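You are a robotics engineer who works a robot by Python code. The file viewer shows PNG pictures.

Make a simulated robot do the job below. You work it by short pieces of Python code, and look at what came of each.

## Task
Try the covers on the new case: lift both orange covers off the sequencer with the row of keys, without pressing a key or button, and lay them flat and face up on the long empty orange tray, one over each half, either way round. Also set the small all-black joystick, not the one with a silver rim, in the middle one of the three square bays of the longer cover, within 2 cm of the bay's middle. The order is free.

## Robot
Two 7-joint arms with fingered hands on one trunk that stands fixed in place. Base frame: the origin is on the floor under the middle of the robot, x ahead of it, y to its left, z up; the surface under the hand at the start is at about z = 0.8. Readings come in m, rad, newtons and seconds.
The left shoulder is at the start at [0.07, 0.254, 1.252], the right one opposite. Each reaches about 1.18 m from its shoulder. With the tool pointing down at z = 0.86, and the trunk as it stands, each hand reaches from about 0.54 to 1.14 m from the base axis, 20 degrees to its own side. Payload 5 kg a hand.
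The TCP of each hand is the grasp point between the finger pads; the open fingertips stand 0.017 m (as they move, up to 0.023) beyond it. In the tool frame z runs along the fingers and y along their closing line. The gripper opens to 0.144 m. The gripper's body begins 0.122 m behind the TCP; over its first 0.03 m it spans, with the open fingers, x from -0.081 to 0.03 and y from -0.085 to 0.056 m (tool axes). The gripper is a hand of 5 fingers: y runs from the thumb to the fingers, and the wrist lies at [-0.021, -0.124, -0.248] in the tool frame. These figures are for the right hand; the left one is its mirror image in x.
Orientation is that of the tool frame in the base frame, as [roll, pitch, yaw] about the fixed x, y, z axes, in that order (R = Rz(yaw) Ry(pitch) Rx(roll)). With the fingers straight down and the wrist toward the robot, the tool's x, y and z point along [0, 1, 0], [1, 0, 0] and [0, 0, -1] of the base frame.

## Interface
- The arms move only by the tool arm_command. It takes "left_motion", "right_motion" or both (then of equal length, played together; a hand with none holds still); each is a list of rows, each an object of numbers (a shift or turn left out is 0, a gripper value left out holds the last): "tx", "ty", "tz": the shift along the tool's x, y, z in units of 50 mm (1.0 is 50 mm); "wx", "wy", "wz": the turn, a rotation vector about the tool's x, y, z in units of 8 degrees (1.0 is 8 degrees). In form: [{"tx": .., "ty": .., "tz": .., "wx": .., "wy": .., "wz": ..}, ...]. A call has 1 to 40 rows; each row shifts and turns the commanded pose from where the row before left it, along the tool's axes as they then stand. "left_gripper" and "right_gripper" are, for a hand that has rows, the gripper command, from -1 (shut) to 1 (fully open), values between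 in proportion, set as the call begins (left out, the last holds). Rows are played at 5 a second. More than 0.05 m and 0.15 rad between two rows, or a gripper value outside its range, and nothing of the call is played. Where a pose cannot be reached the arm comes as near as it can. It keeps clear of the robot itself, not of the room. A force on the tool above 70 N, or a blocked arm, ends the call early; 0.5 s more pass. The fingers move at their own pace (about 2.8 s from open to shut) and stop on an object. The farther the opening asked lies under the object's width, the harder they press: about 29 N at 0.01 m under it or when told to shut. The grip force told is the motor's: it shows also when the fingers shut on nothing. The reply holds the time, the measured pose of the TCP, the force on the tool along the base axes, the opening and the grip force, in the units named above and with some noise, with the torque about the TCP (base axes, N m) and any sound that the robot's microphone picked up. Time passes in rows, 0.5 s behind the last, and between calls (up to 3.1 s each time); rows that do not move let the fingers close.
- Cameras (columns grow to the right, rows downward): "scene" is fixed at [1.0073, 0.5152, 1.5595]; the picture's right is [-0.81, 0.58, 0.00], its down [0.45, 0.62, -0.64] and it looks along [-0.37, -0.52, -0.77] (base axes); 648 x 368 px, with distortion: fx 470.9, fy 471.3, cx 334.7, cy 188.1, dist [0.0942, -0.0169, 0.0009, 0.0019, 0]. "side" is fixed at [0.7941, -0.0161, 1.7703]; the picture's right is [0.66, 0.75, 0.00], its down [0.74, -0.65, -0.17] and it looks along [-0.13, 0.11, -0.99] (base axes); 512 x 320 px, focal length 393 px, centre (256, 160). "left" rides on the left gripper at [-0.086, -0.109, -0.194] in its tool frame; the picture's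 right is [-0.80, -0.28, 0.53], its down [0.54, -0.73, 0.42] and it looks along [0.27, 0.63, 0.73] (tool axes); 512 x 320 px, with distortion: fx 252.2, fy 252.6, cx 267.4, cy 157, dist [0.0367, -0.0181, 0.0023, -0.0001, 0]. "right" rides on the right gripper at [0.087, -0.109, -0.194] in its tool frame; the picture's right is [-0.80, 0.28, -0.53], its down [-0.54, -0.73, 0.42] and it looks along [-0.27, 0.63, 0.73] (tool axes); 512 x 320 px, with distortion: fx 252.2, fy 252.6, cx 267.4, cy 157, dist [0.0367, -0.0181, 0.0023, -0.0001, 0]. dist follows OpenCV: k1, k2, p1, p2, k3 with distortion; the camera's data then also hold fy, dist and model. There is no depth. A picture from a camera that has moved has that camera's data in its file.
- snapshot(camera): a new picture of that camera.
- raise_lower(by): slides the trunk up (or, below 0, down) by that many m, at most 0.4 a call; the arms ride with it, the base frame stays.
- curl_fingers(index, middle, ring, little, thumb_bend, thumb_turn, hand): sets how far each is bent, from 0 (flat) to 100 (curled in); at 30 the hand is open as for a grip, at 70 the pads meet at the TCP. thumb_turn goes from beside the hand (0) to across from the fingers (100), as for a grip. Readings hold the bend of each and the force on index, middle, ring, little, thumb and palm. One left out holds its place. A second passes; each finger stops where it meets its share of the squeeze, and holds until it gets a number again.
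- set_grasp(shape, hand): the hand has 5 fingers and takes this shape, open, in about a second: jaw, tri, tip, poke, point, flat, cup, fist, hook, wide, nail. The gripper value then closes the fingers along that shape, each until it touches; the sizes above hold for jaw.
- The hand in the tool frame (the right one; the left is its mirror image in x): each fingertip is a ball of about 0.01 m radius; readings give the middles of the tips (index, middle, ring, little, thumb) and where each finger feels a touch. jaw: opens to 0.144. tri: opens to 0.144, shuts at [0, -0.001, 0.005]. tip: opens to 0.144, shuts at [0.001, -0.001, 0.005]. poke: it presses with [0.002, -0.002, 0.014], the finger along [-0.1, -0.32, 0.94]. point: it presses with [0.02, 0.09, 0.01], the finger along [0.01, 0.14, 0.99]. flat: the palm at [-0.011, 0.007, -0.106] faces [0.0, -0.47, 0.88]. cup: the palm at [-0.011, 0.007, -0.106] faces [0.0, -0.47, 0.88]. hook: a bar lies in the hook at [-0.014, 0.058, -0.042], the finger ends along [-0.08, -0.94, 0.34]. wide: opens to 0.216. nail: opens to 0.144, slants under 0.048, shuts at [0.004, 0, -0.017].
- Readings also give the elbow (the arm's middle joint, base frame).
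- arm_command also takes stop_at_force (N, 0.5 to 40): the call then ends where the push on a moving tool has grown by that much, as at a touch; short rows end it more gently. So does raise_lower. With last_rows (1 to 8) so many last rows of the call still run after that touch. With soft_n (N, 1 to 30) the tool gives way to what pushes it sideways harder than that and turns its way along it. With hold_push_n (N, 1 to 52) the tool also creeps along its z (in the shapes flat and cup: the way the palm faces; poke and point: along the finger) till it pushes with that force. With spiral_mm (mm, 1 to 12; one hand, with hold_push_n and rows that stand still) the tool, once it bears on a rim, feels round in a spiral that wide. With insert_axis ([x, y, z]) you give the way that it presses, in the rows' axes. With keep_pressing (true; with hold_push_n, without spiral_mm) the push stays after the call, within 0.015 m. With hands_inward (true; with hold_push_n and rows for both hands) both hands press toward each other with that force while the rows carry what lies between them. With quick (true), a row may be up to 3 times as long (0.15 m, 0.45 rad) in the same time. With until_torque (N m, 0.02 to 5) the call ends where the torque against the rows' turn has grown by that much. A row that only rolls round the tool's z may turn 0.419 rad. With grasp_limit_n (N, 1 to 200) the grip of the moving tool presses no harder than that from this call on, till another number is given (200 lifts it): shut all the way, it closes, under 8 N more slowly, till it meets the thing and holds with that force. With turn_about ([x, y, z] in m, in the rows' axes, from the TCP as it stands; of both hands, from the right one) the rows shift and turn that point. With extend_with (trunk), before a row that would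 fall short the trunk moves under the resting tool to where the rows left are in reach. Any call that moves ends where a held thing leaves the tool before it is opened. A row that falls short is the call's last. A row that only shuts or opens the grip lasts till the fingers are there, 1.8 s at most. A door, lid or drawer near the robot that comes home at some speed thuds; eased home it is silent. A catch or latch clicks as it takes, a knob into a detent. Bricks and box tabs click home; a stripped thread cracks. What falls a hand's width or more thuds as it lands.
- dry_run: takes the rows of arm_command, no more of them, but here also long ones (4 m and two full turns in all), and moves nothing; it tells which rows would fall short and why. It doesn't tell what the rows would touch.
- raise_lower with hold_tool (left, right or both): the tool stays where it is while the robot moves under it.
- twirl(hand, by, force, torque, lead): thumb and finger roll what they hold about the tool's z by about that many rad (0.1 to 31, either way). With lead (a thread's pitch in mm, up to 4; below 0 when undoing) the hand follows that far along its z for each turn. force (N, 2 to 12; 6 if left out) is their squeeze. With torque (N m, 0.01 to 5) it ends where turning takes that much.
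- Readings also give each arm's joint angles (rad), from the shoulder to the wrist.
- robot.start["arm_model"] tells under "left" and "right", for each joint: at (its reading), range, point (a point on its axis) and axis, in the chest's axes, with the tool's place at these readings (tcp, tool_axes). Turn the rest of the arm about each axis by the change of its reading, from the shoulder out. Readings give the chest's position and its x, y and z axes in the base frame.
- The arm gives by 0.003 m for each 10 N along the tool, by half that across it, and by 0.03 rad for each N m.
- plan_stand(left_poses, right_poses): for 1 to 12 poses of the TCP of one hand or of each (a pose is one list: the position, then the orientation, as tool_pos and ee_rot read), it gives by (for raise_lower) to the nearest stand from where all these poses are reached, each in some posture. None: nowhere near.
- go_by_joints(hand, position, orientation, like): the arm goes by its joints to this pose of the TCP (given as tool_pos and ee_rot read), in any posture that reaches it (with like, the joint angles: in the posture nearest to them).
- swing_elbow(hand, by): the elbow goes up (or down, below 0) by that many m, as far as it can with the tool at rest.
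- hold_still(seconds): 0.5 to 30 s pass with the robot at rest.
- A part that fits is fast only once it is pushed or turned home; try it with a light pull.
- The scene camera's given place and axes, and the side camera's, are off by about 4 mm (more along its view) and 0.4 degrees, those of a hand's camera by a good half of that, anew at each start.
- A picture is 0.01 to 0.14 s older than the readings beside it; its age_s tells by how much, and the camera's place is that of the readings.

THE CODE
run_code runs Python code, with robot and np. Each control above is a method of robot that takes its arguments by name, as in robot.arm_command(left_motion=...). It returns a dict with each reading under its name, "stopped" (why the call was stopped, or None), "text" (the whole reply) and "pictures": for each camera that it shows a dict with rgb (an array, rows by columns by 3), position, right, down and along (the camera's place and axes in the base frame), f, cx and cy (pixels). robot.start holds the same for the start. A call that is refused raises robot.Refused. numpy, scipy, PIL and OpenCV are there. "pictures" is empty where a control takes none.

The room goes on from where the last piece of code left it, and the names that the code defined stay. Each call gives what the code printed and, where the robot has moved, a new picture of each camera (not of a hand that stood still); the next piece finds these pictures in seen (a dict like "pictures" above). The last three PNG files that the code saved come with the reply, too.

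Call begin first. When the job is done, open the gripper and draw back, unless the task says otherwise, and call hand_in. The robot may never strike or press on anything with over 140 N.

Request:
begin()

```text
The code runs in /workdir/runs/start0.
clock: 0.0
left_tool_pos: [0.7364, 0.39, 1.0744]
left_ee_rot: [-3.141, -0.001, 1.57]
left_force: [-0.2, 0.8, -0.6]
left_ft_torque: [-0.01, -0.02, -0.02]
left_opening: 0.1432
left_gripper_force: 0.0
left_shape: jaw
left_bend: [30.0, 30.0, 30.0, 30.0, 30.0, 97.0]
left_finger forces: [0.0, 0.1, 0.1, 0.0, 0.1, 0.1]
left_fingertips: [[-0.0089, 0.081, 0.0057], [0.0162, 0.082, 0.0057], [0.0387, 0.0831, 0.0], [0.0609, 0.0798, -0.0257], [-0.0001, -0.0827, 0.0031]]
left_joint angles: [0.846, 0.911, -0.415, 1.953, 0.913, -1.67, 0.553]
left_elbow: [0.3151, 0.615, 1.0787]
right_tool_pos: [0.6812, -0.2824, 0.9873]
right_ee_rot: [-3.141, 0.001, 1.572]
right_force: [0.6, 1.5, -0.1]
right_ft_torque: [0.0, 0.02, 0.02]
right_opening: 0.1437
right_gripper_force: 0.0
right_shape: jaw
right_bend: [30.0, 30.0, 30.0, 30.0, 30.0, 97.0]
right_finger forces: [0.0, 0.1, 0.0, 0.0, 0.0, 0.0]
right_fingertips: [[0.0088, 0.0806, 0.0053], [-0.0159, 0.0822, 0.0059], [-0.0389, 0.0823, 0.0004], [-0.0598, 0.08, -0.0258], [-0.0006, -0.0828, 0.003]]
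right_joint angles: [0.815, 0.932, -0.681, 2.168, -2.339, 1.595, -2.276]
right_elbow: [0.3039, -0.6165, 1.0681]
trunk travel left (down, up): [-0.35, 0.59]
chest position: [0.0065, 0.0006, 1.2525]
chest axes: [[1.0, -0.0002, -0.0052], [0.0002, 1.0, -0.0003], [0.0052, 0.0003, 1.0]]
at 0 s; pictures: scene, right, left, side
```

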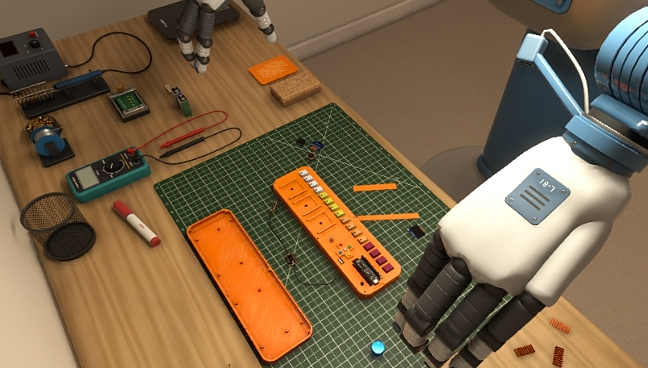

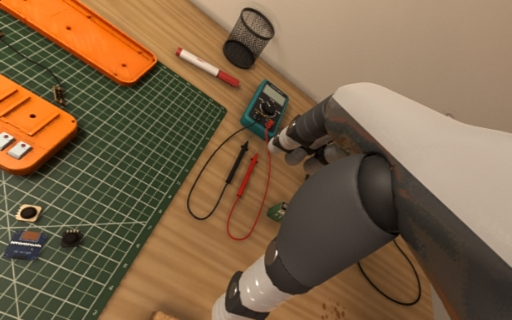

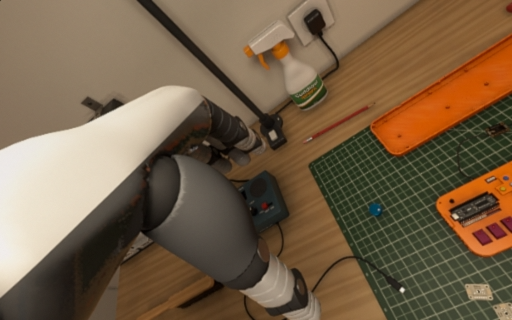

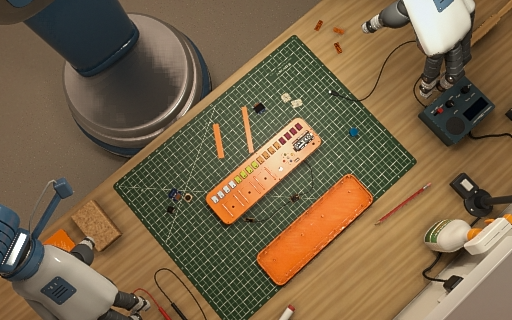

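```python
import cv2, os
from PIL import Image
print(robot.start.keys())
for k,v in robot.start['pictures'].items():
    print(k,{a:(b if a!='rgb' else b.shape) for a,b in v.items()})
def crop(p,box,s,name):
    im=Image.fromarray(p['rgb'] if isinstance(p,dict) else p).crop(box)
    im=im.resize((im.width*s,im.height*s),Image.BICUBIC); im.save(name)
P=robot.start['pictures']
crop(P['scene'],(170,120,450,368),4,'a.png')
crop(P['side'],(150,80,390,300),5,'b.png')
print(robot.start['arm_model'])
print([m for m in dir(robot) if not m.startswith('_')])
```

```text
dict_keys(['stopped', 'text', 'clock', 'left_tool_pos', 'left_ee_rot', 'left_force', 'left_ft_torque', 'left_opening', 'left_gripper_force', 'left_shape', 'left_bend', 'left_finger forces', 'left_fingertips', 'left_joint angles', 'left_elbow', 'right_tool_pos', 'right_ee_rot', 'right_force', 'right_ft_torque', 'right_opening', 'right_gripper_force', 'right_shape', 'right_bend', 'right_finger forces', 'right_fingertips', 'right_joint angles', 'right_elbow', 'trunk travel left (down, up)', 'chest position', 'chest axes', 'pictures', 'arm_model'])
scene {'position': array([1.0073, 0.5152, 1.5595]), 'right': array([-0.8131,  0.5821,  0.    ]), 'down': array([ 0.446 ,  0.6231, -0.6425]), 'along': array([-0.374 , -0.5225, -0.7663]), 'f': 470.9, 'cx': 334.7, 'cy': 188.1, 'fy': 471.3, 'dist': array([ 0.0942, -0.0169,  0.0009,  0.0019,  0.    ]), 'model': 'radial', 'age_s': 0.078, 'rgb': (368, 648, 3)}
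right {'position': array([ 0.5721, -0.1958,  1.1804]), 'right': array([ 0.2829, -0.7955,  0.5359]), 'down': array([-0.7262, -0.5425, -0.4223]), 'along': array([ 0.6267, -0.2696, -0.7312]), 'f': 252.2, 'cx': 267.4, 'cy': 157.0, 'fy': 252.6, 'dist': array([ 0.0367, -0.0181,  0.0023, -0.0001,  0.    ]), 'model': 'radial', 'age_s': 0.101, 'rgb': (320, 512, 3)}
left {'position': array([0.6274, 0.3039, 1.2689]), 'right': array([-0.2849, -0.7957, -0.5346]), 'down': array([-0.7254,  0.5435, -0.4224]), 'along': array([ 0.6266,  0.2674, -0.7321]), 'f': 252.2, 'cx': 267.4, 'cy': 157.0, 'fy': 252.6, 'dist': array([ 0.0367, -0.0181,  0.0023, -0.0001,  0.    ]), 'model': 'radial', 'age_s': 0.102, 'rgb': (320, 512, 3)}
side {'position': array([ 0.7941, -0.0161,  1.7703]), 'right': array([0.6628, 0.7488, 0.    ]), 'down': array([ 0.738 , -0.6533, -0.1689]), 'along': array([-0.1265,  0.112 , -0.9856]), 'f': 392.8, 'cx': 256.0, 'cy': 160.0, 'age_s': 0.107, 'rgb': (320, 512, 3)}
{'left': {'at': [0.84614, 0.91159, -0.41574, 1.95267, 0.91316, -1.66993, 0.55362], 'range': [[-1.15192, 2.96706], [-0.40143, 2.56563], [-2.56563, 2.56563], [0.03491, 2.51327], [-2.86234, 2.86234], [-2.00713, 2.00713], [-3.00197, 3.00197]], 'point': [[0.0635, 0.1713, 0.0008], [0.0635, 0.2534, 0.0008], [0.1282, 0.3644, -0.0558], [0.3087, 0.6147, -0.1711], [0.4192, 0.5647, -0.096], [0.5986, 0.4107, 0.0784], [0.6321, 0.4108, 0.0348]], 'axis': [[0.0, -1.0, -0.0003], [0.659, -0.0002, 0.7521], [-0.4607, -0.7906, 0.4034], [0.2778, -0.5601, -0.7805], [-0.6106, 0.5243, -0.5936], [-0.4171, -0.85, -0.3217], [-0.6095, -0.001, 0.7928]], 'slides': [False, False, False, False, False, False, False], 'tcp': [0.7252, 0.3898, -0.1687], 'tool_axes': [[0.0003, 1.0, 0.0015], [1.0, -0.0003, 0.0096], [0.0096, 0.0015, -1.0]]}, 'right': {'at':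 [0.81507, 0.93201, -0.68068, 2.16718, -2.33909, 1.59471, -2.27573], 'range': [[-1.15192, 2.96706], [-0.40143, 2.56563], [-2.56563, 2.56563], [0.03491, 2.51327], [-2.86234, 2.86234], [-2.00713, 2.00713], [-3.00197, 3.00197]], 'point': [[0.0635, -0.1721, 0.0007], [0.0635, -0.2541, 0.0007], [0.1247, -0.3668, -0.0564], [0.2992, -0.6166, -0.1818], [0.3986, -0.5273, -0.132], [0.5453, -0.3037, -0.0105], [0.5788, -0.3037, -0.0541]], 'axis': [[0.0, -1.0, -0.0003], [-0.682, 0.0002, -0.7313], [0.436, -0.8027, -0.4068], [-0.0271, -0.4636, 0.8856], [0.4993, 0.7612, 0.4138], [-0.6039, 0.6482, -0.4638], [0.6092, 0.0001, -0.793]], 'slides': [False, False, False, False, False, False, False], 'tcp': [0.6719, -0.2823, -0.2576], 'tool_axes': [[0.0002, 1.0, 0.0002], [1.0, -0.0002, 0.0092], [0.0092, 0.0002, -1.0]]}}
['Refused', 'start']
at 0 s; pictures: a.png, b.png
```

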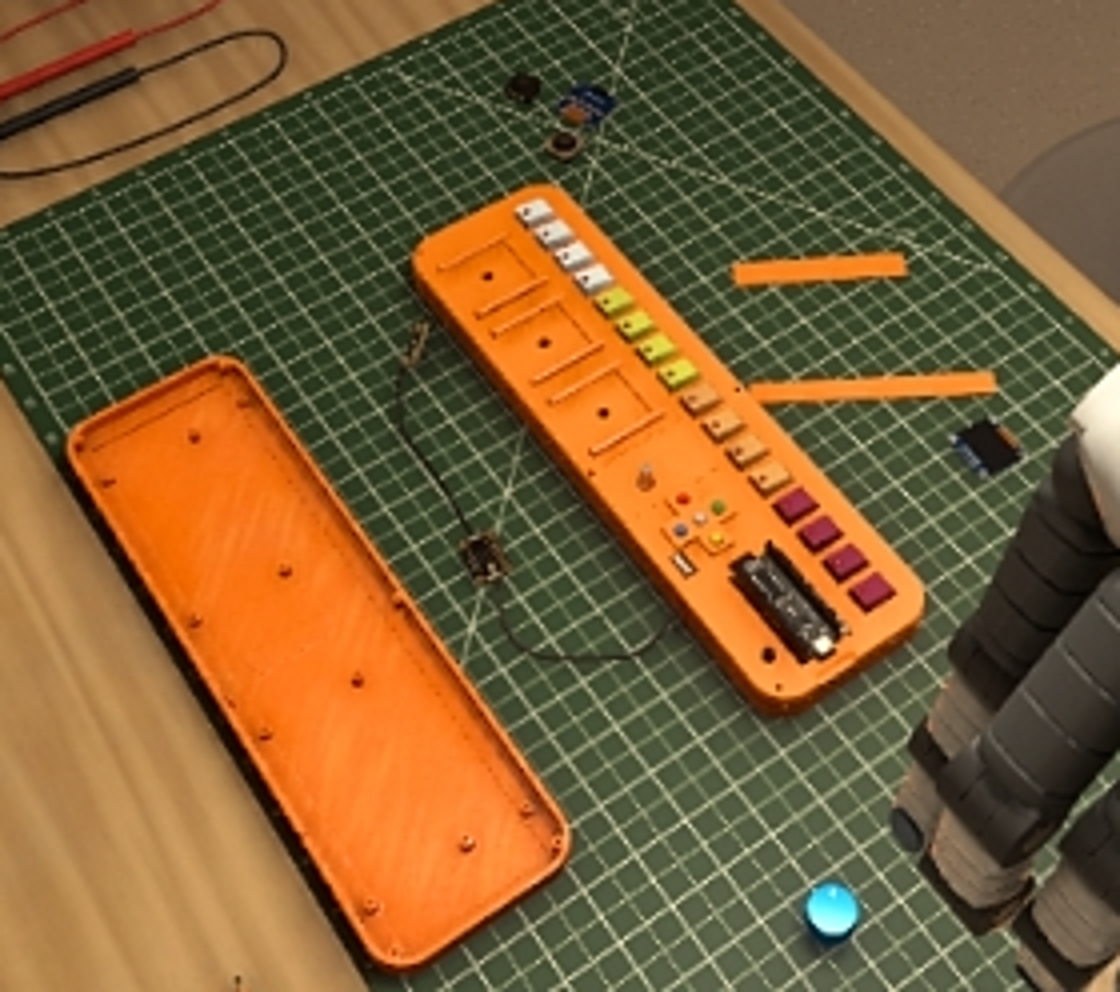

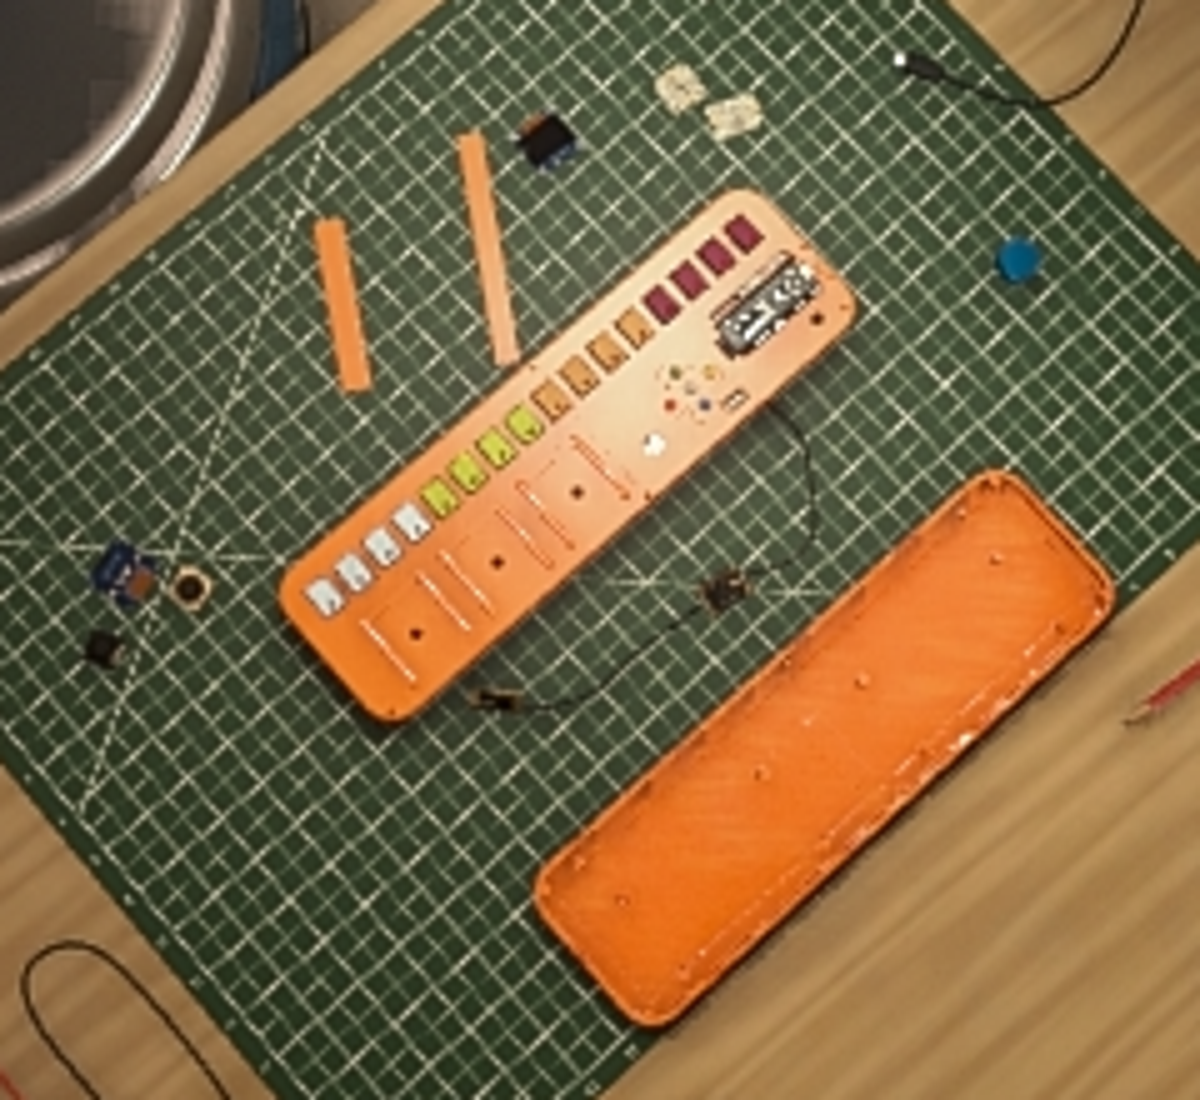

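```python
from scipy.spatial.transform import Rotation as Rot
from PIL import ImageDraw
def KD(p):
    K=np.array([[p['f'],0,p['cx']],[0,p.get('fy',p['f']),p['cy']],[0,0,1.]])
    return K,np.array(p.get('dist',np.zeros(5)),float)
def RC(p):
    R=np.array([p['right'],p['down'],p['along']],float)
    u,s,vt=np.linalg.svd(R); return u@vt
def proj(p,X):
    X=np.atleast_2d(np.array(X,float)); K,D=KD(p)
    c=(X-p['position'])@RC(p).T
    x=c[:,0]/c[:,2]; y=c[:,1]/c[:,2]; r2=x*x+y*y
    k=1+D[0]*r2+D[1]*r2**2+D[4]*r2**3
    xd=x*k+2*D[2]*x*y+D[3]*(r2+2*x*x); yd=y*k+D[2]*(r2+2*y*y)+2*D[3]*x*y
    o=np.stack([K[0,0]*xd+K[0,2],K[1,1]*yd+K[1,2]],1)
    o[(c[:,2]<=0)|(r2>3.5)]=-1e4
    return o
def ray(p,uv):
    K,D=KD(p)
    n=cv2.undistortPoints(np.array(uv,float).reshape(1,1,2),K,D).ravel()
    d=RC(p).T@np.array([n[0],n[1],1]); return d/np.linalg.norm(d)
def onz(p,uv,z):
    d=ray(p,uv); return p['position']+d*(z-p['position'][2])/d[2]
def tri(obs):
    A=np.zeros((3,3));b=np.zeros(3)
    for p,uv in obs:
        d=ray(p,uv);M=np.eye(3)-np.outer(d,d);A+=M;b+=M@p['position']
    X=np.linalg.solve(A,b)
    return X,[np.round(proj(p,X)[0]-uv,1) for p,uv in obs]
def top(p,x0,x1,y0,y1,z,res=0.0005,name=None,grid=0.02):
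    # image: up = +x, left = +y
    xs=np.arange(x1,x0,-res); ys=np.arange(y1,y0,-res)
    Y,X=np.meshgrid(ys,xs)
    uv=proj(p,np.stack([X.ravel(),Y.ravel(),np.full(X.size,z)],1)).astype(np.float32)
    im=cv2.remap(p['rgb'],uv[:,0].reshape(X.shape),uv[:,1].reshape(X.shape),cv2.INTER_CUBIC)
    I=Image.fromarray(im)
    if grid:
        d=ImageDraw.Draw(I)
        for x in np.arange(np.ceil(x0/grid)*grid,x1,grid):
            r=(x1-x)/res; d.line([(0,r),(8,r)],fill=(255,255,0)); d.text((10,r-5),'%.2f'%x,fill=(255,255,0))
            for y in np.arange(np.ceil(y0/grid)*grid,y1,grid):
                c=(y1-y)/res; d.ellipse([c-1,r-1,c+1,r+1],fill=(0,255,255))
        for y in np.arange(np.ceil(y0/grid)*grid,y1,grid):
            c=(y1-y)/res; d.line([(c,0),(c,8)],fill=(255,255,0)); d.text((c-12,10),'%.2f'%y,fill=(255,255,0))
    if name: I.save(name)
    return I
S,D_=P['scene'],P['side']
def sc(u,v): return np.array([170+(u+.5)/4-.5,120+(v+.5)/4-.5])
def sd(u,v): return np.array([150+(u+.5)/5-.5,80+(v+.5)/5-.5])
for n,a,b in [('bay1',(488,276),(416,634)),('bay2',(544,343),(497,562)),('bay3',(604,412),(577,492)),('hole',(768,654),(817,319)),('joyblack',(522,88),(102,650)),('joysilver',(564,143),(188,588)),('blue',(832,908),(1017,259)),('traypost',(466,844),(996,559)),('traypost2',(194,437),(622,901)),('strip',(737,274),(357,388)),('strip2',(905,264),(328,221)),('red',(683,498),(670,405))]:
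    print(n,tri([(S,sc(*a)),(D_,sd(*b))]))
top(S,0.45,0.95,-0.25,0.35,0.82,name='a.png');top(D_,0.45,0.95,-0.25,0.35,0.82,name='b.png')
```

```text
bay1 (array([ 0.72336309, -0.02571511,  0.83696495]), [array([ 1.1, -0.2]), array([0.3, 0.9])])
bay2 (array([0.72328412, 0.02537573, 0.83592334]), [array([ 1.2, -0.3]), array([0.3, 1. ])])
bay3 (array([0.7232205 , 0.07629769, 0.83605774]), [array([ 1.1, -0.3]), array([0.3, 0.9])])
hole (array([0.73715489, 0.22054317, 0.83372033]), [array([ 1.2, -0.3]), array([0.2, 0.8])])
joyblack (array([ 0.62772376, -0.14399946,  0.81912513]), [array([ 1. , -0.2]), array([0.3, 0.9])])
joysilver (array([ 0.63265014, -0.09395743,  0.82031007]), [array([ 1.1, -0.3]), array([0.3, 1. ])])
blue (array([0.78017896, 0.31818904, 0.82243426]), [array([ 1.5, -0.4]), array([0.3, 0.9])])
traypost (array([0.88225724, 0.20911086, 0.81464221]), [array([ 1.9, -0.5]), array([0.5, 1.2])])
traypost2 (array([ 0.88199238, -0.03548267,  0.81874017]), [array([ 1.9, -0.3]), array([0.6, 1.4])])
strip (array([0.61056813, 0.03159372, 0.81568073]), [array([ 0.8, -0.2]), array([0.2, 0.6])])
strip2 (array([0.5359922 , 0.07624705, 0.81518841]), [array([ 0.6, -0.2]), array([0.1, 0.5])])
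red (array([0.72165558, 0.13767112, 0.83762827]), [array([ 1.2, -0.3]), array([0.3, 0.9])])
at 0 s; pictures: a.png, b.png
```

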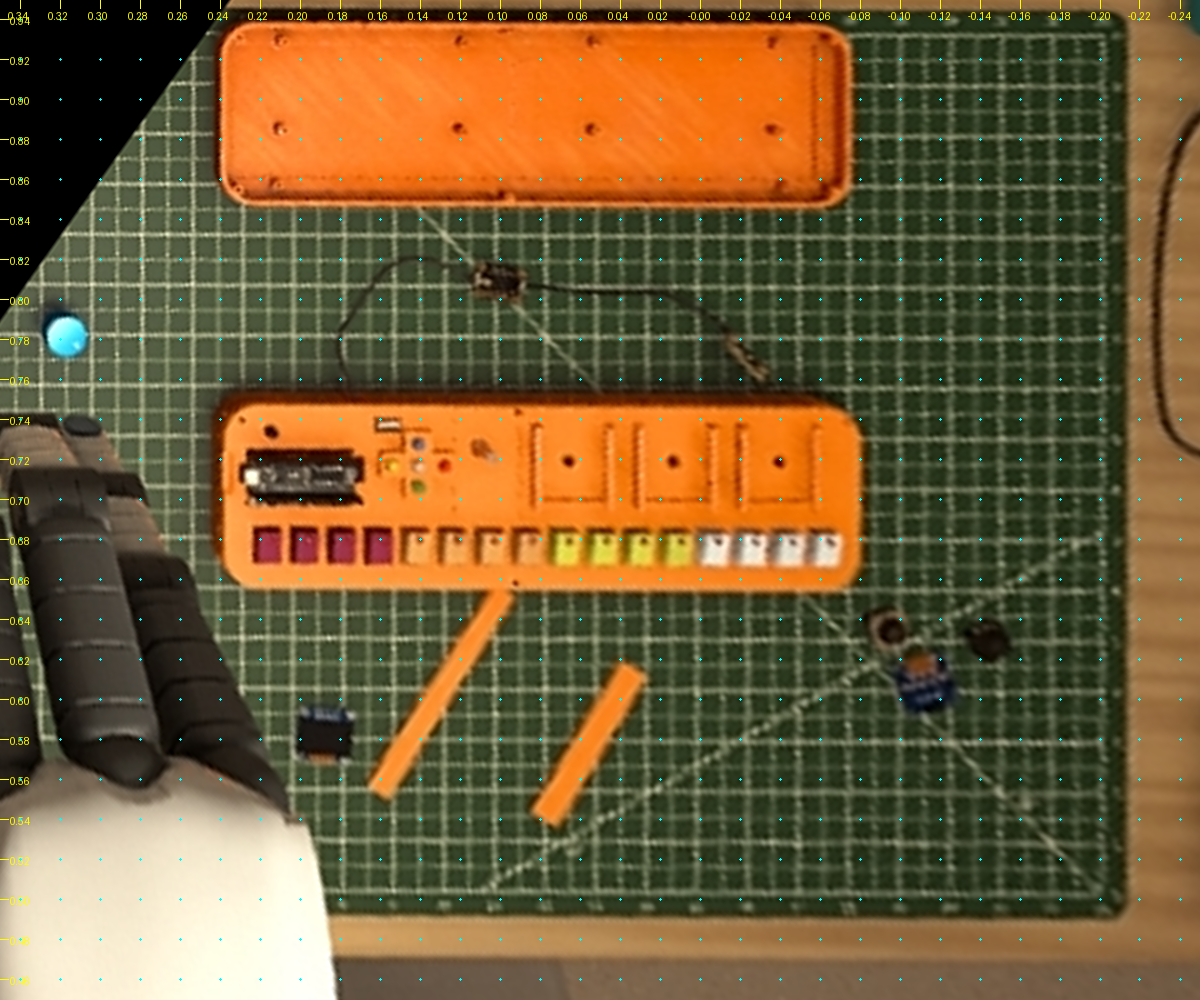

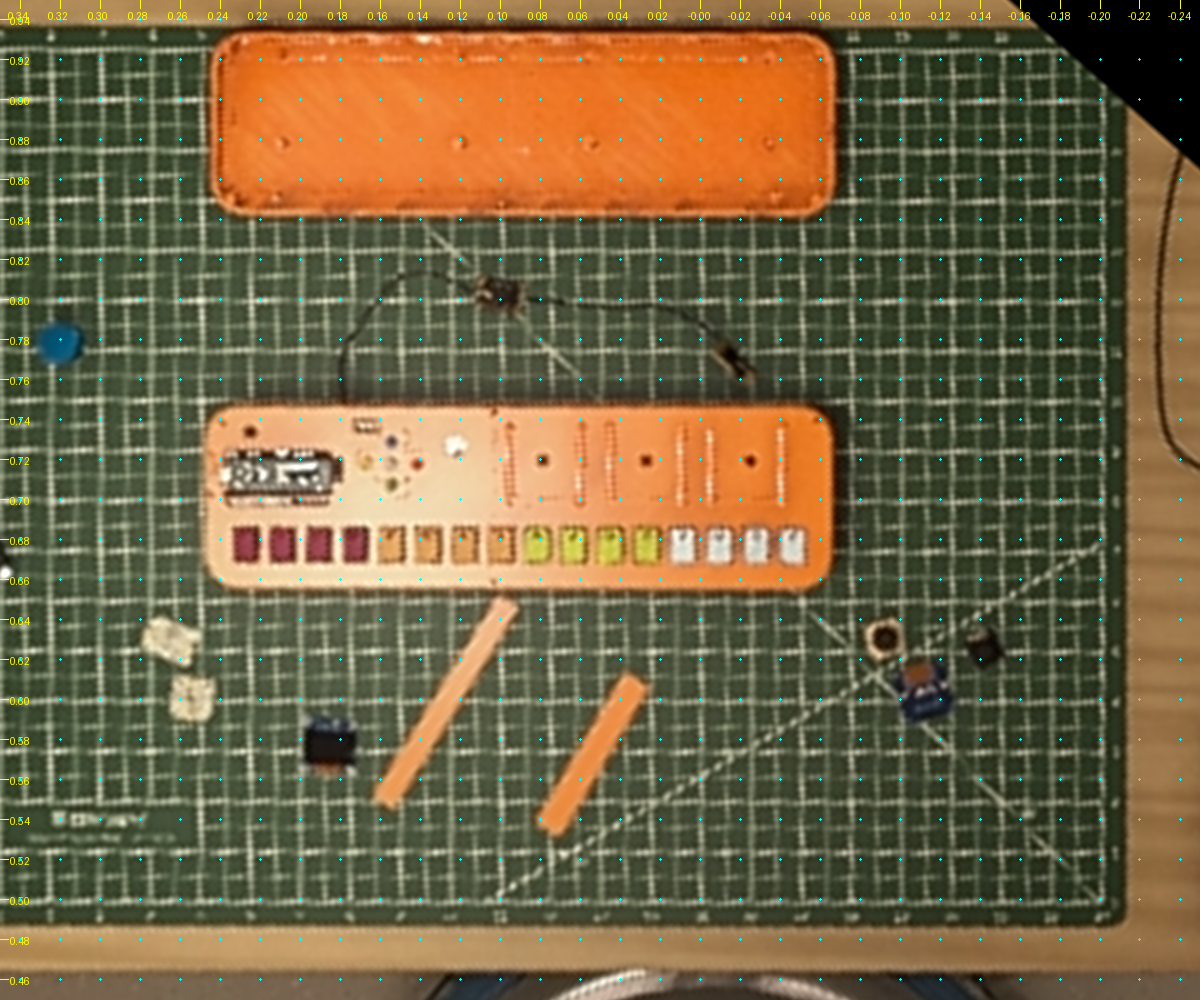

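```python
last=dict(robot.start)
def Rm(rpy): return Rot.from_euler('xyz',rpy).as_matrix()
def pose(h,r=None):
    r=r or last
    return np.array(r[h+'_tool_pos'],float),Rm(r[h+'_ee_rot'])
R0=np.array([[0,1,0],[1,0,0],[0,0,-1.]]).T
def Rw(ax,deg): return Rot.from_rotvec(np.array({'x':[1,0,0],'y':[0,1,0],'z':[0,0,1]}[ax])*np.radians(deg)).as_matrix()
def rows_between(p0,Ra,p1,Rb,step=0.03,astep=0.1,n=None):
    rv=Rot.from_matrix(Ra.T@Rb).as_rotvec()
    n=n or max(1,int(np.ceil(np.linalg.norm(p1-p0)/step)),int(np.ceil(np.linalg.norm(rv)/astep)))
    rows=[];R=Ra.copy()
    for i in range(n):
        t=R.T@(p1-p0)/n/0.05; w=rv/n/np.radians(8)
        rows.append(dict(tx=float(t[0]),ty=float(t[1]),tz=float(t[2]),wx=float(w[0]),wy=float(w[1]),wz=float(w[2])))
        R=R@Rot.from_rotvec(rv/n).as_matrix()
    return rows
def upd(r):
    global last
    last={**last,**r}; return r
def show(h,r=None):
    r=r or last
    print(h,'t',r.get('clock'),'pos',np.round(r[h+'_tool_pos'],4),'rpy',np.round(r[h+'_ee_rot'],3),'F',r[h+'_force'],'op',r[h+'_opening'],'gf',r[h+'_gripper_force'],'ff',r[h+'_finger forces'],'stop',r.get('stopped'))
def cmd(h,rows,g=None,**kw):
    a={h+'_motion':rows}
    if g is not None: a[h+'_gripper']=g
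    r=upd(robot.arm_command(**a,**kw))
    for l in r['text'].split('\n'):
        if 'sound' in l.lower() or 'short' in l.lower() or 'heard' in l.lower(): print('  !!',l)
    return r
def move(h,p=None,R=None,step=0.03,astep=0.1,g=None,tail=0,quiet=False,**kw):
    p0,Ra=pose(h)
    p=p0 if p is None else np.array(p,float); R=Ra if R is None else R
    rows=rows_between(p0,Ra,p,R,step,astep)+[dict(tx=0)]*tail
    for i in range(0,len(rows),40):
        r=cmd(h,rows[i:i+40],g,**kw)
        if r['stopped']: break
    if not quiet: show(h)
    return r
def dry(h,p,R):
    p0,Ra=pose(h)
    r=robot.dry_run(**{h+'_motion':rows_between(p0,Ra,np.array(p,float),R,0.05,0.15)})
    print(r['text']); return r
def snap(c):
    r=robot.snapshot(camera=c); return r['pictures'][c]
dry('right',[0.66,-0.08,0.93],R0)
r=move('right',[0.66,-0.08,0.95],R0)
print(r['text'])
```

```text
every row is in reach
right fingertips at the last pose, as now bent (base frame): [[0.741, -0.071, 0.926], [0.742, -0.096, 0.925], [0.743, -0.119, 0.931], [0.74, -0.141, 0.957], [0.577, -0.079, 0.928]]
right t 2.6 pos [ 0.6618 -0.0797  0.9518] rpy [-3.141e+00  2.000e-03  1.572e+00] F [0.7, 0.4, 0.2] op 0.1437 gf 0.0 ff [0.0, 0.1, 0.0, 0.1, 0.1, 0.1] stop None
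clock: 2.6
left_tool_pos: [0.736, 0.3915, 1.0743]
left_ee_rot: [-3.139, 0.001, 1.57]
left_force: [-0.6, 0.6, 1.0]
left_ft_torque: [0.0, -0.02, 0.02]
left_opening: 0.1432
left_gripper_force: 0.1
left_shape: jaw
left_bend: [30.0, 30.0, 30.0, 30.0, 30.0, 97.0]
left_finger forces: [0.0, 0.0, 0.1, 0.0, 0.1, 0.0]
left_fingertips: [[-0.0089, 0.081, 0.0057], [0.0162, 0.082, 0.0057], [0.0387, 0.0831, 0.0], [0.0609, 0.0798, -0.0257], [-0.0001, -0.0827, 0.0031]]
left_joint angles: [0.845, 0.911, -0.415, 1.953, 0.913, -1.67, 0.553]
left_elbow: [0.315, 0.6167, 1.0793]
right_tool_pos: [0.6618, -0.0797, 0.9518]
right_ee_rot: [-3.141, 0.002, 1.572]
right_force: [0.7, 0.4, 0.2]
right_ft_torque: [0.0, 0.01, 0.01]
right_opening: 0.1437
right_gripper_force: 0.0
right_shape: jaw
right_bend: [30.0, 30.0, 30.0, 30.0, 30.0, 97.0]
right_finger forces: [0.0, 0.1, 0.0, 0.1, 0.1, 0.1]
right_fingertips: [[0.0088, 0.0806, 0.0053], [-0.0159, 0.0822, 0.0059], [-0.0389, 0.0823, 0.0004], [-0.0598, 0.08, -0.0258], [-0.0006, -0.0828, 0.003]]
right_joint angles: [1.059, 0.625, -1.117, 2.161, -2.496, 1.73, -1.909]
right_elbow: [0.4228, -0.5037, 1.0729]
right joints allow a turn about the tool's z of: [5.061, -0.873]
trunk travel left (down, up): [-0.35, 0.59]
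chest position: [0.0064, 0.0016, 1.2528]
chest axes: [[1.0, 0.0001, -0.0054], [-0.0001, 1.0, -0.0011], [0.0054, 0.0011, 1.0]]
at 3 s; pictures: scene, right, side
```

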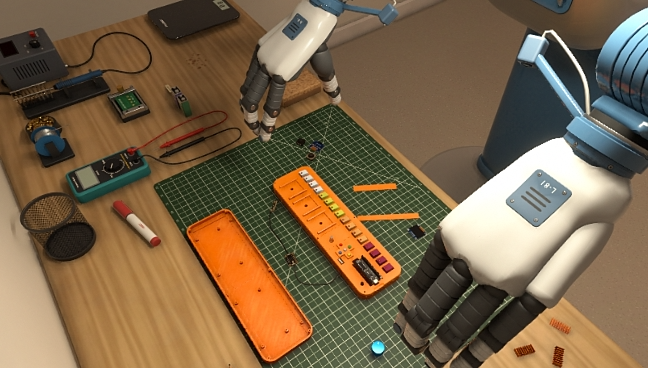

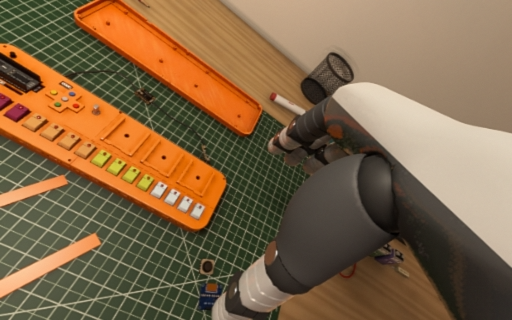

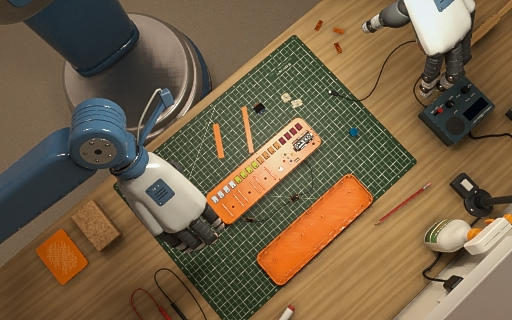

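```python
V=[seen['right']]
crop(seen['right'],(0,30,250,260),5,'a.png')
```

```text
at 3 s; pictures: a.png
```

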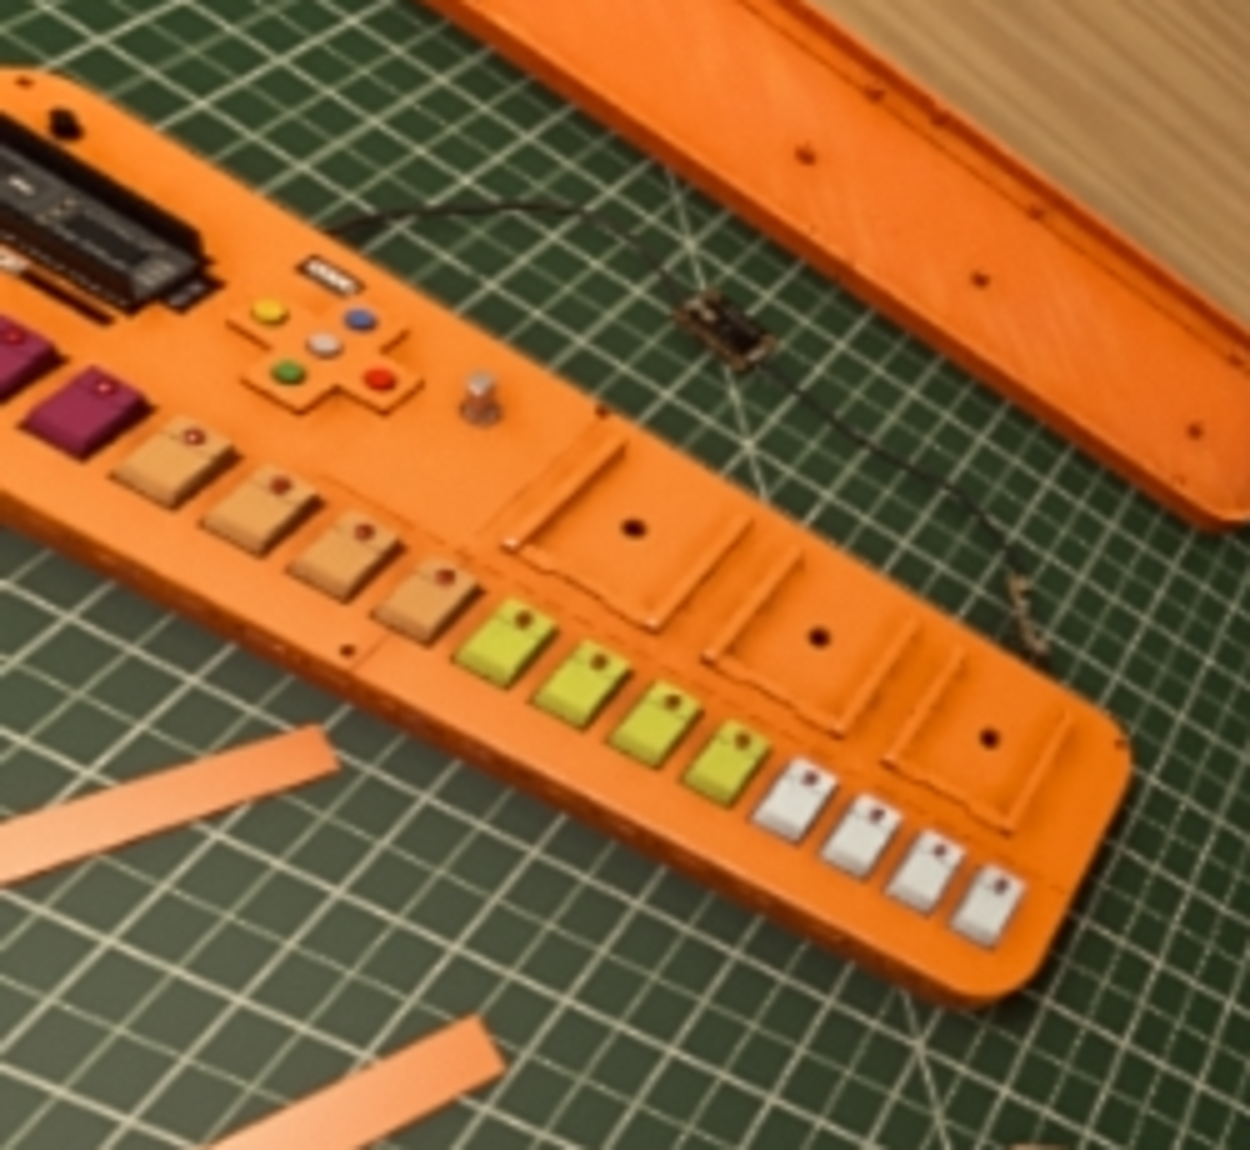

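```python
CAM={'right':np.array([0.087,-0.109,-0.194]),'left':np.array([-0.086,-0.109,-0.194])}
def campred(h,p,R):
    c=dict(robot.start['pictures'][h]); p0,Ra=pose(h,robot.start)
    for k in ['right','down','along']: c[k]=R@Ra.T@c[k]
    c['position']=p+R@CAM[h]; return c
def handpts(h):
    s=1 if h=='right' else -1
    pts=[[0.009,0.082,0.005],[-0.039,0.083,0],[-0.061,0.08,-0.027],[0,-0.083,0.003],[-0.021,-0.124,-0.248],[0.03,-0.085,-0.122],[-0.081,-0.085,-0.122]]
    return np.array(pts)*[s,1,1]
for pit,rol in [(-45,-20),(-55,-25),(-55,-40),(-60,-30)]:
    R=Rw('x',rol)@Rw('y',pit)@R0
    c=np.array([0.52,0.09,0.905]); p=c-R@CAM['right']
    print(pit,rol,p.round(3)); print((p+handpts('right')@R.T).round(3).tolist())
    print(proj(campred('right',p,R),[[0.657,0.1,0.825],[0.657,0.2,0.825],[0.657,0.0,0.825]]).round(0).tolist())
    dry('right',p,R)
```

```text
-45 -20 [ 0.734 -0.012  0.878]
[[0.796, 0.015, 0.926], [0.793, -0.029, 0.947], [0.772, -0.044, 0.97], [0.678, -0.033, 0.821], [0.471, -0.002, 0.968], [0.588, 0.025, 0.893], [0.588, -0.079, 0.931]]
[[75.0, 176.0], [-99.0, -11.0], [201.0, 302.0]]
every row is in reach
right fingertips at the last pose, as now bent (base frame): [[0.794, 0.014, 0.926], [0.795, -0.009, 0.934], [0.791, -0.029, 0.946], [0.771, -0.044, 0.969], [0.676, -0.033, 0.821]]
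-55 -25 [0.741 0.002 0.922]
[[0.793, 0.037, 0.976], [0.789, -0.005, 1.0], [0.765, -0.019, 1.021], [0.696, -0.028, 0.859], [0.467, 0.0, 0.968], [0.593, 0.029, 0.909], [0.593, -0.071, 0.956]]
[[20.0, 213.0], [-128.0, 9.0], [153.0, 368.0]]
right hand would fall short: row 7 (row 7: joint 3, 5 at its end (1 is at the shoulder); short by 0.015 m and 0.14 rad; another posture of the arm reaches the last pose; with extend_with the robot looks for a place from which the rows are in reach)
right fingertips at the last pose, as now bent (base frame): [[0.791, 0.036, 0.975], [0.792, 0.014, 0.986], [0.788, -0.005, 1.0], [0.765, -0.02, 1.02], [0.695, -0.027, 0.858]]
-55 -40 [0.741 0.009 0.944]
[[0.793, 0.057, 0.988], [0.789, 0.023, 1.021], [0.765, 0.015, 1.045], [0.696, -0.036, 0.891], [0.467, 0.019, 0.989], [0.593, 0.032, 0.925], [0.593, -0.053, 0.996]]
[[0.0, 168.0], [-81.0, -66.0], [86.0, 364.0]]
right hand would fall short: row 8 (row 8: joint 3, 5 at its end (1 is at the shoulder); short by 0.004 m and 0.052 rad; another posture of the arm reaches the last pose; with extend_with the robot looks for a place from which the rows are in reach)
right fingertips at the last pose, as now bent (base frame): [[0.791, 0.056, 0.987], [0.792, 0.037, 1.003], [0.788, 0.022, 1.021], [0.765, 0.014, 1.045], [0.695, -0.036, 0.89]]
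-60 -30 [0.743 0.013 0.946]
[[0.788, 0.055, 1.001], [0.784, 0.016, 1.028], [0.759, 0.002, 1.048], [0.704, -0.023, 0.883], [0.466, 0.003, 0.971], [0.594, 0.033, 0.92], [0.594, -0.063, 0.976]]
[[-16.0, 227.0], [-10000.0, -10000.0], [111.0, 410.0]]
right hand would fall short: row 7, 8 (row 7: joint 3, 5 at its end (1 is at the shoulder); short by 0.004 m and 0.052 rad; another posture of the arm reaches the last pose; with extend_with the robot looks for a place from which the rows are in reach)
right fingertips at the last pose, as now bent (base frame): [[0.786, 0.054, 1.0], [0.787, 0.033, 1.013], [0.783, 0.015, 1.028], [0.759, 0.001, 1.048], [0.702, -0.023, 0.882]]
at 3 s; pictures: scene, side
```

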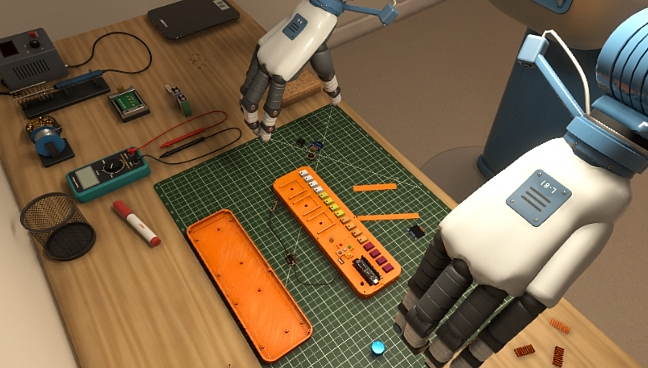

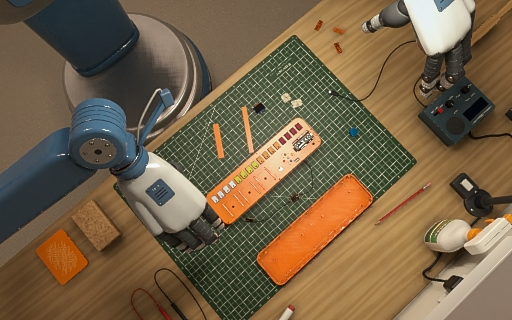

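```python
for pit,rol,yaw in [(-45,-25,25),(-40,-35,20),(-45,-35,10),(-45,-25,35)]:
    R=Rw('z',yaw)@Rw('x',rol)@Rw('y',pit)@R0
    c=np.array([0.52,0.07,0.915]); p=c-R@CAM['right']
    print(pit,rol,yaw,p.round(3)); print((p+handpts('right')@R.T).round(3).tolist())
    print(proj(campred('right',p,R),[[0.657,0.1,0.825],[0.657,0.2,0.825],[0.657,0.0,0.825]]).round(0).tolist())
    dry('right',p,R)
```

```text
-45 -25 25 [0.758 0.066 0.897]
[[0.801, 0.12, 0.943], [0.816, 0.081, 0.967], [0.802, 0.061, 0.992], [0.718, 0.019, 0.842], [0.512, -0.029, 0.986], [0.609, 0.039, 0.908], [0.652, -0.052, 0.955]]
[[103.0, 237.0], [33.0, 85.0], [189.0, 430.0]]
right hand would fall short: row 6, 7, 8 (row 6: joint 3, 5 at its end (1 is at the shoulder); short by 0.022 m and 0.14 rad; another posture of the arm reaches the last pose; with extend_with the robot looks for a place from which the rows are in reach)
right fingertips at the last pose, as now bent (base frame): [[0.799, 0.119, 0.942], [0.81, 0.099, 0.953], [0.815, 0.081, 0.967], [0.802, 0.06, 0.991], [0.717, 0.019, 0.842]]
-40 -35 20 [0.755 0.032 0.901]
[[0.805, 0.088, 0.935], [0.816, 0.052, 0.967], [0.8, 0.039, 0.995], [0.708, -0.019, 0.855], [0.501, -0.012, 1.003], [0.605, 0.027, 0.915], [0.636, -0.059, 0.979]]
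[[85.0, 172.0], [27.0, -2.0], [145.0, 356.0]]
right hand would fall short: row 7, 8 (row 7: joint 3, 5 at its end (1 is at the shoulder); short by 0.01 m and 0.07 rad; another posture of the arm reaches the last pose; with extend_with the robot looks for a place from which the rows are in reach)
right fingertips at the last pose, as now bent (base frame): [[0.804, 0.087, 0.935], [0.812, 0.068, 0.949], [0.814, 0.052, 0.967], [0.799, 0.038, 0.994], [0.707, -0.019, 0.855]]
-45 -35 10 [0.749 0.003 0.916]
[[0.803, 0.052, 0.955], [0.807, 0.015, 0.986], [0.787, 0.003, 1.013], [0.7, -0.041, 0.866], [0.485, -0.01, 1.0], [0.598, 0.017, 0.92], [0.614, -0.073, 0.984]]
[[39.0, 151.0], [-46.0, -50.0], [121.0, 331.0]]
right hand would fall short: row 7 (row 7: joint 3, 5 at its end (1 is at the shoulder); short by 0.012 m and 0.105 rad; another posture of the arm reaches the last pose; with extend_with the robot looks for a place from which the rows are in reach)
right fingertips at the last pose, as now bent (base frame): [[0.801, 0.051, 0.955], [0.806, 0.031, 0.969], [0.806, 0.014, 0.986], [0.787, 0.002, 1.012], [0.698, -0.041, 0.866]]
-45 -25 35 [0.755 0.107 0.897]
[[0.788, 0.168, 0.943], [0.809, 0.133, 0.967], [0.799, 0.11, 0.992], [0.724, 0.054, 0.842], [0.529, -0.029, 0.986], [0.613, 0.055, 0.908], [0.671, -0.028, 0.955]]
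[[125.0, 277.0], [78.0, 130.0], [204.0, 515.0]]
right hand would fall short: row 5, 6, 7, 8 (row 5: joint 5 at its end (1 is at the shoulder); short by 0.027 m and 0.14 rad; another posture of the arm reaches the last pose; with extend_with the robot looks for a place from which the rows are in reach)
right fingertips at the last pose, as now bent (base frame): [[0.787, 0.167, 0.942], [0.801, 0.149, 0.953], [0.808, 0.132, 0.967], [0.799, 0.109, 0.991], [0.723, 0.054, 0.842]]
at 3 s; pictures: scene, side
```

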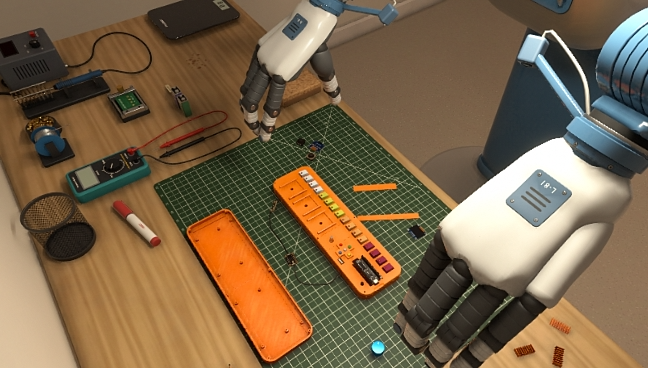

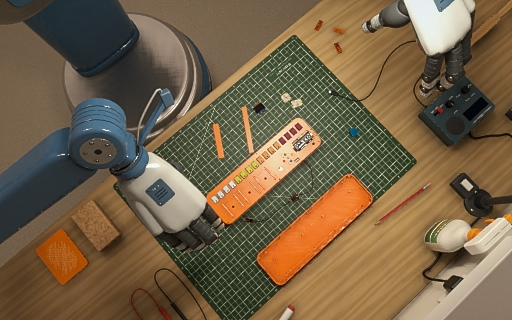

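```python
cmd('right',[dict(tx=0)]*8,g=-0.85)
R=Rw('x',-20)@Rw('y',-45)@R0
dry('right',[0.73,0.01,0.90],R)
move('right',[0.73,0.0,0.95],R)
move('right',[0.73,0.01,0.90],R,step=0.015)
p=snap('right');V.append(p);print(p['position'])
crop(p,(0,0,320,320),4,'a.png')
```

```text
every row is in reach
right fingertips at the last pose, as now bent (base frame): [[0.743, 0.02, 0.904], [0.743, -0.001, 0.912], [0.74, -0.023, 0.924], [0.73, -0.039, 0.944], [0.719, 0.005, 0.886]]
right t 9.8 pos [ 7.290e-01 -6.000e-04  9.502e-01] rpy [2.358 0.347 1.564] F [0.1, 0.1, -0.8] op 0.0104 gf 0.1 ff [0.0, 0.1, 0.0, 0.1, 0.1, 0.0] stop None
right t 11.6 pos [0.7292 0.0107 0.8982] rpy [2.359 0.347 1.575] F [-0.1, 0.2, -1.4] op 0.0104 gf 0.1 ff [0.1, 0.0, 0.0, 0.0, 0.0, 0.1] stop None
[0.5157 0.1117 0.9267]
at 12 s; pictures: scene, right, side, a.png
```

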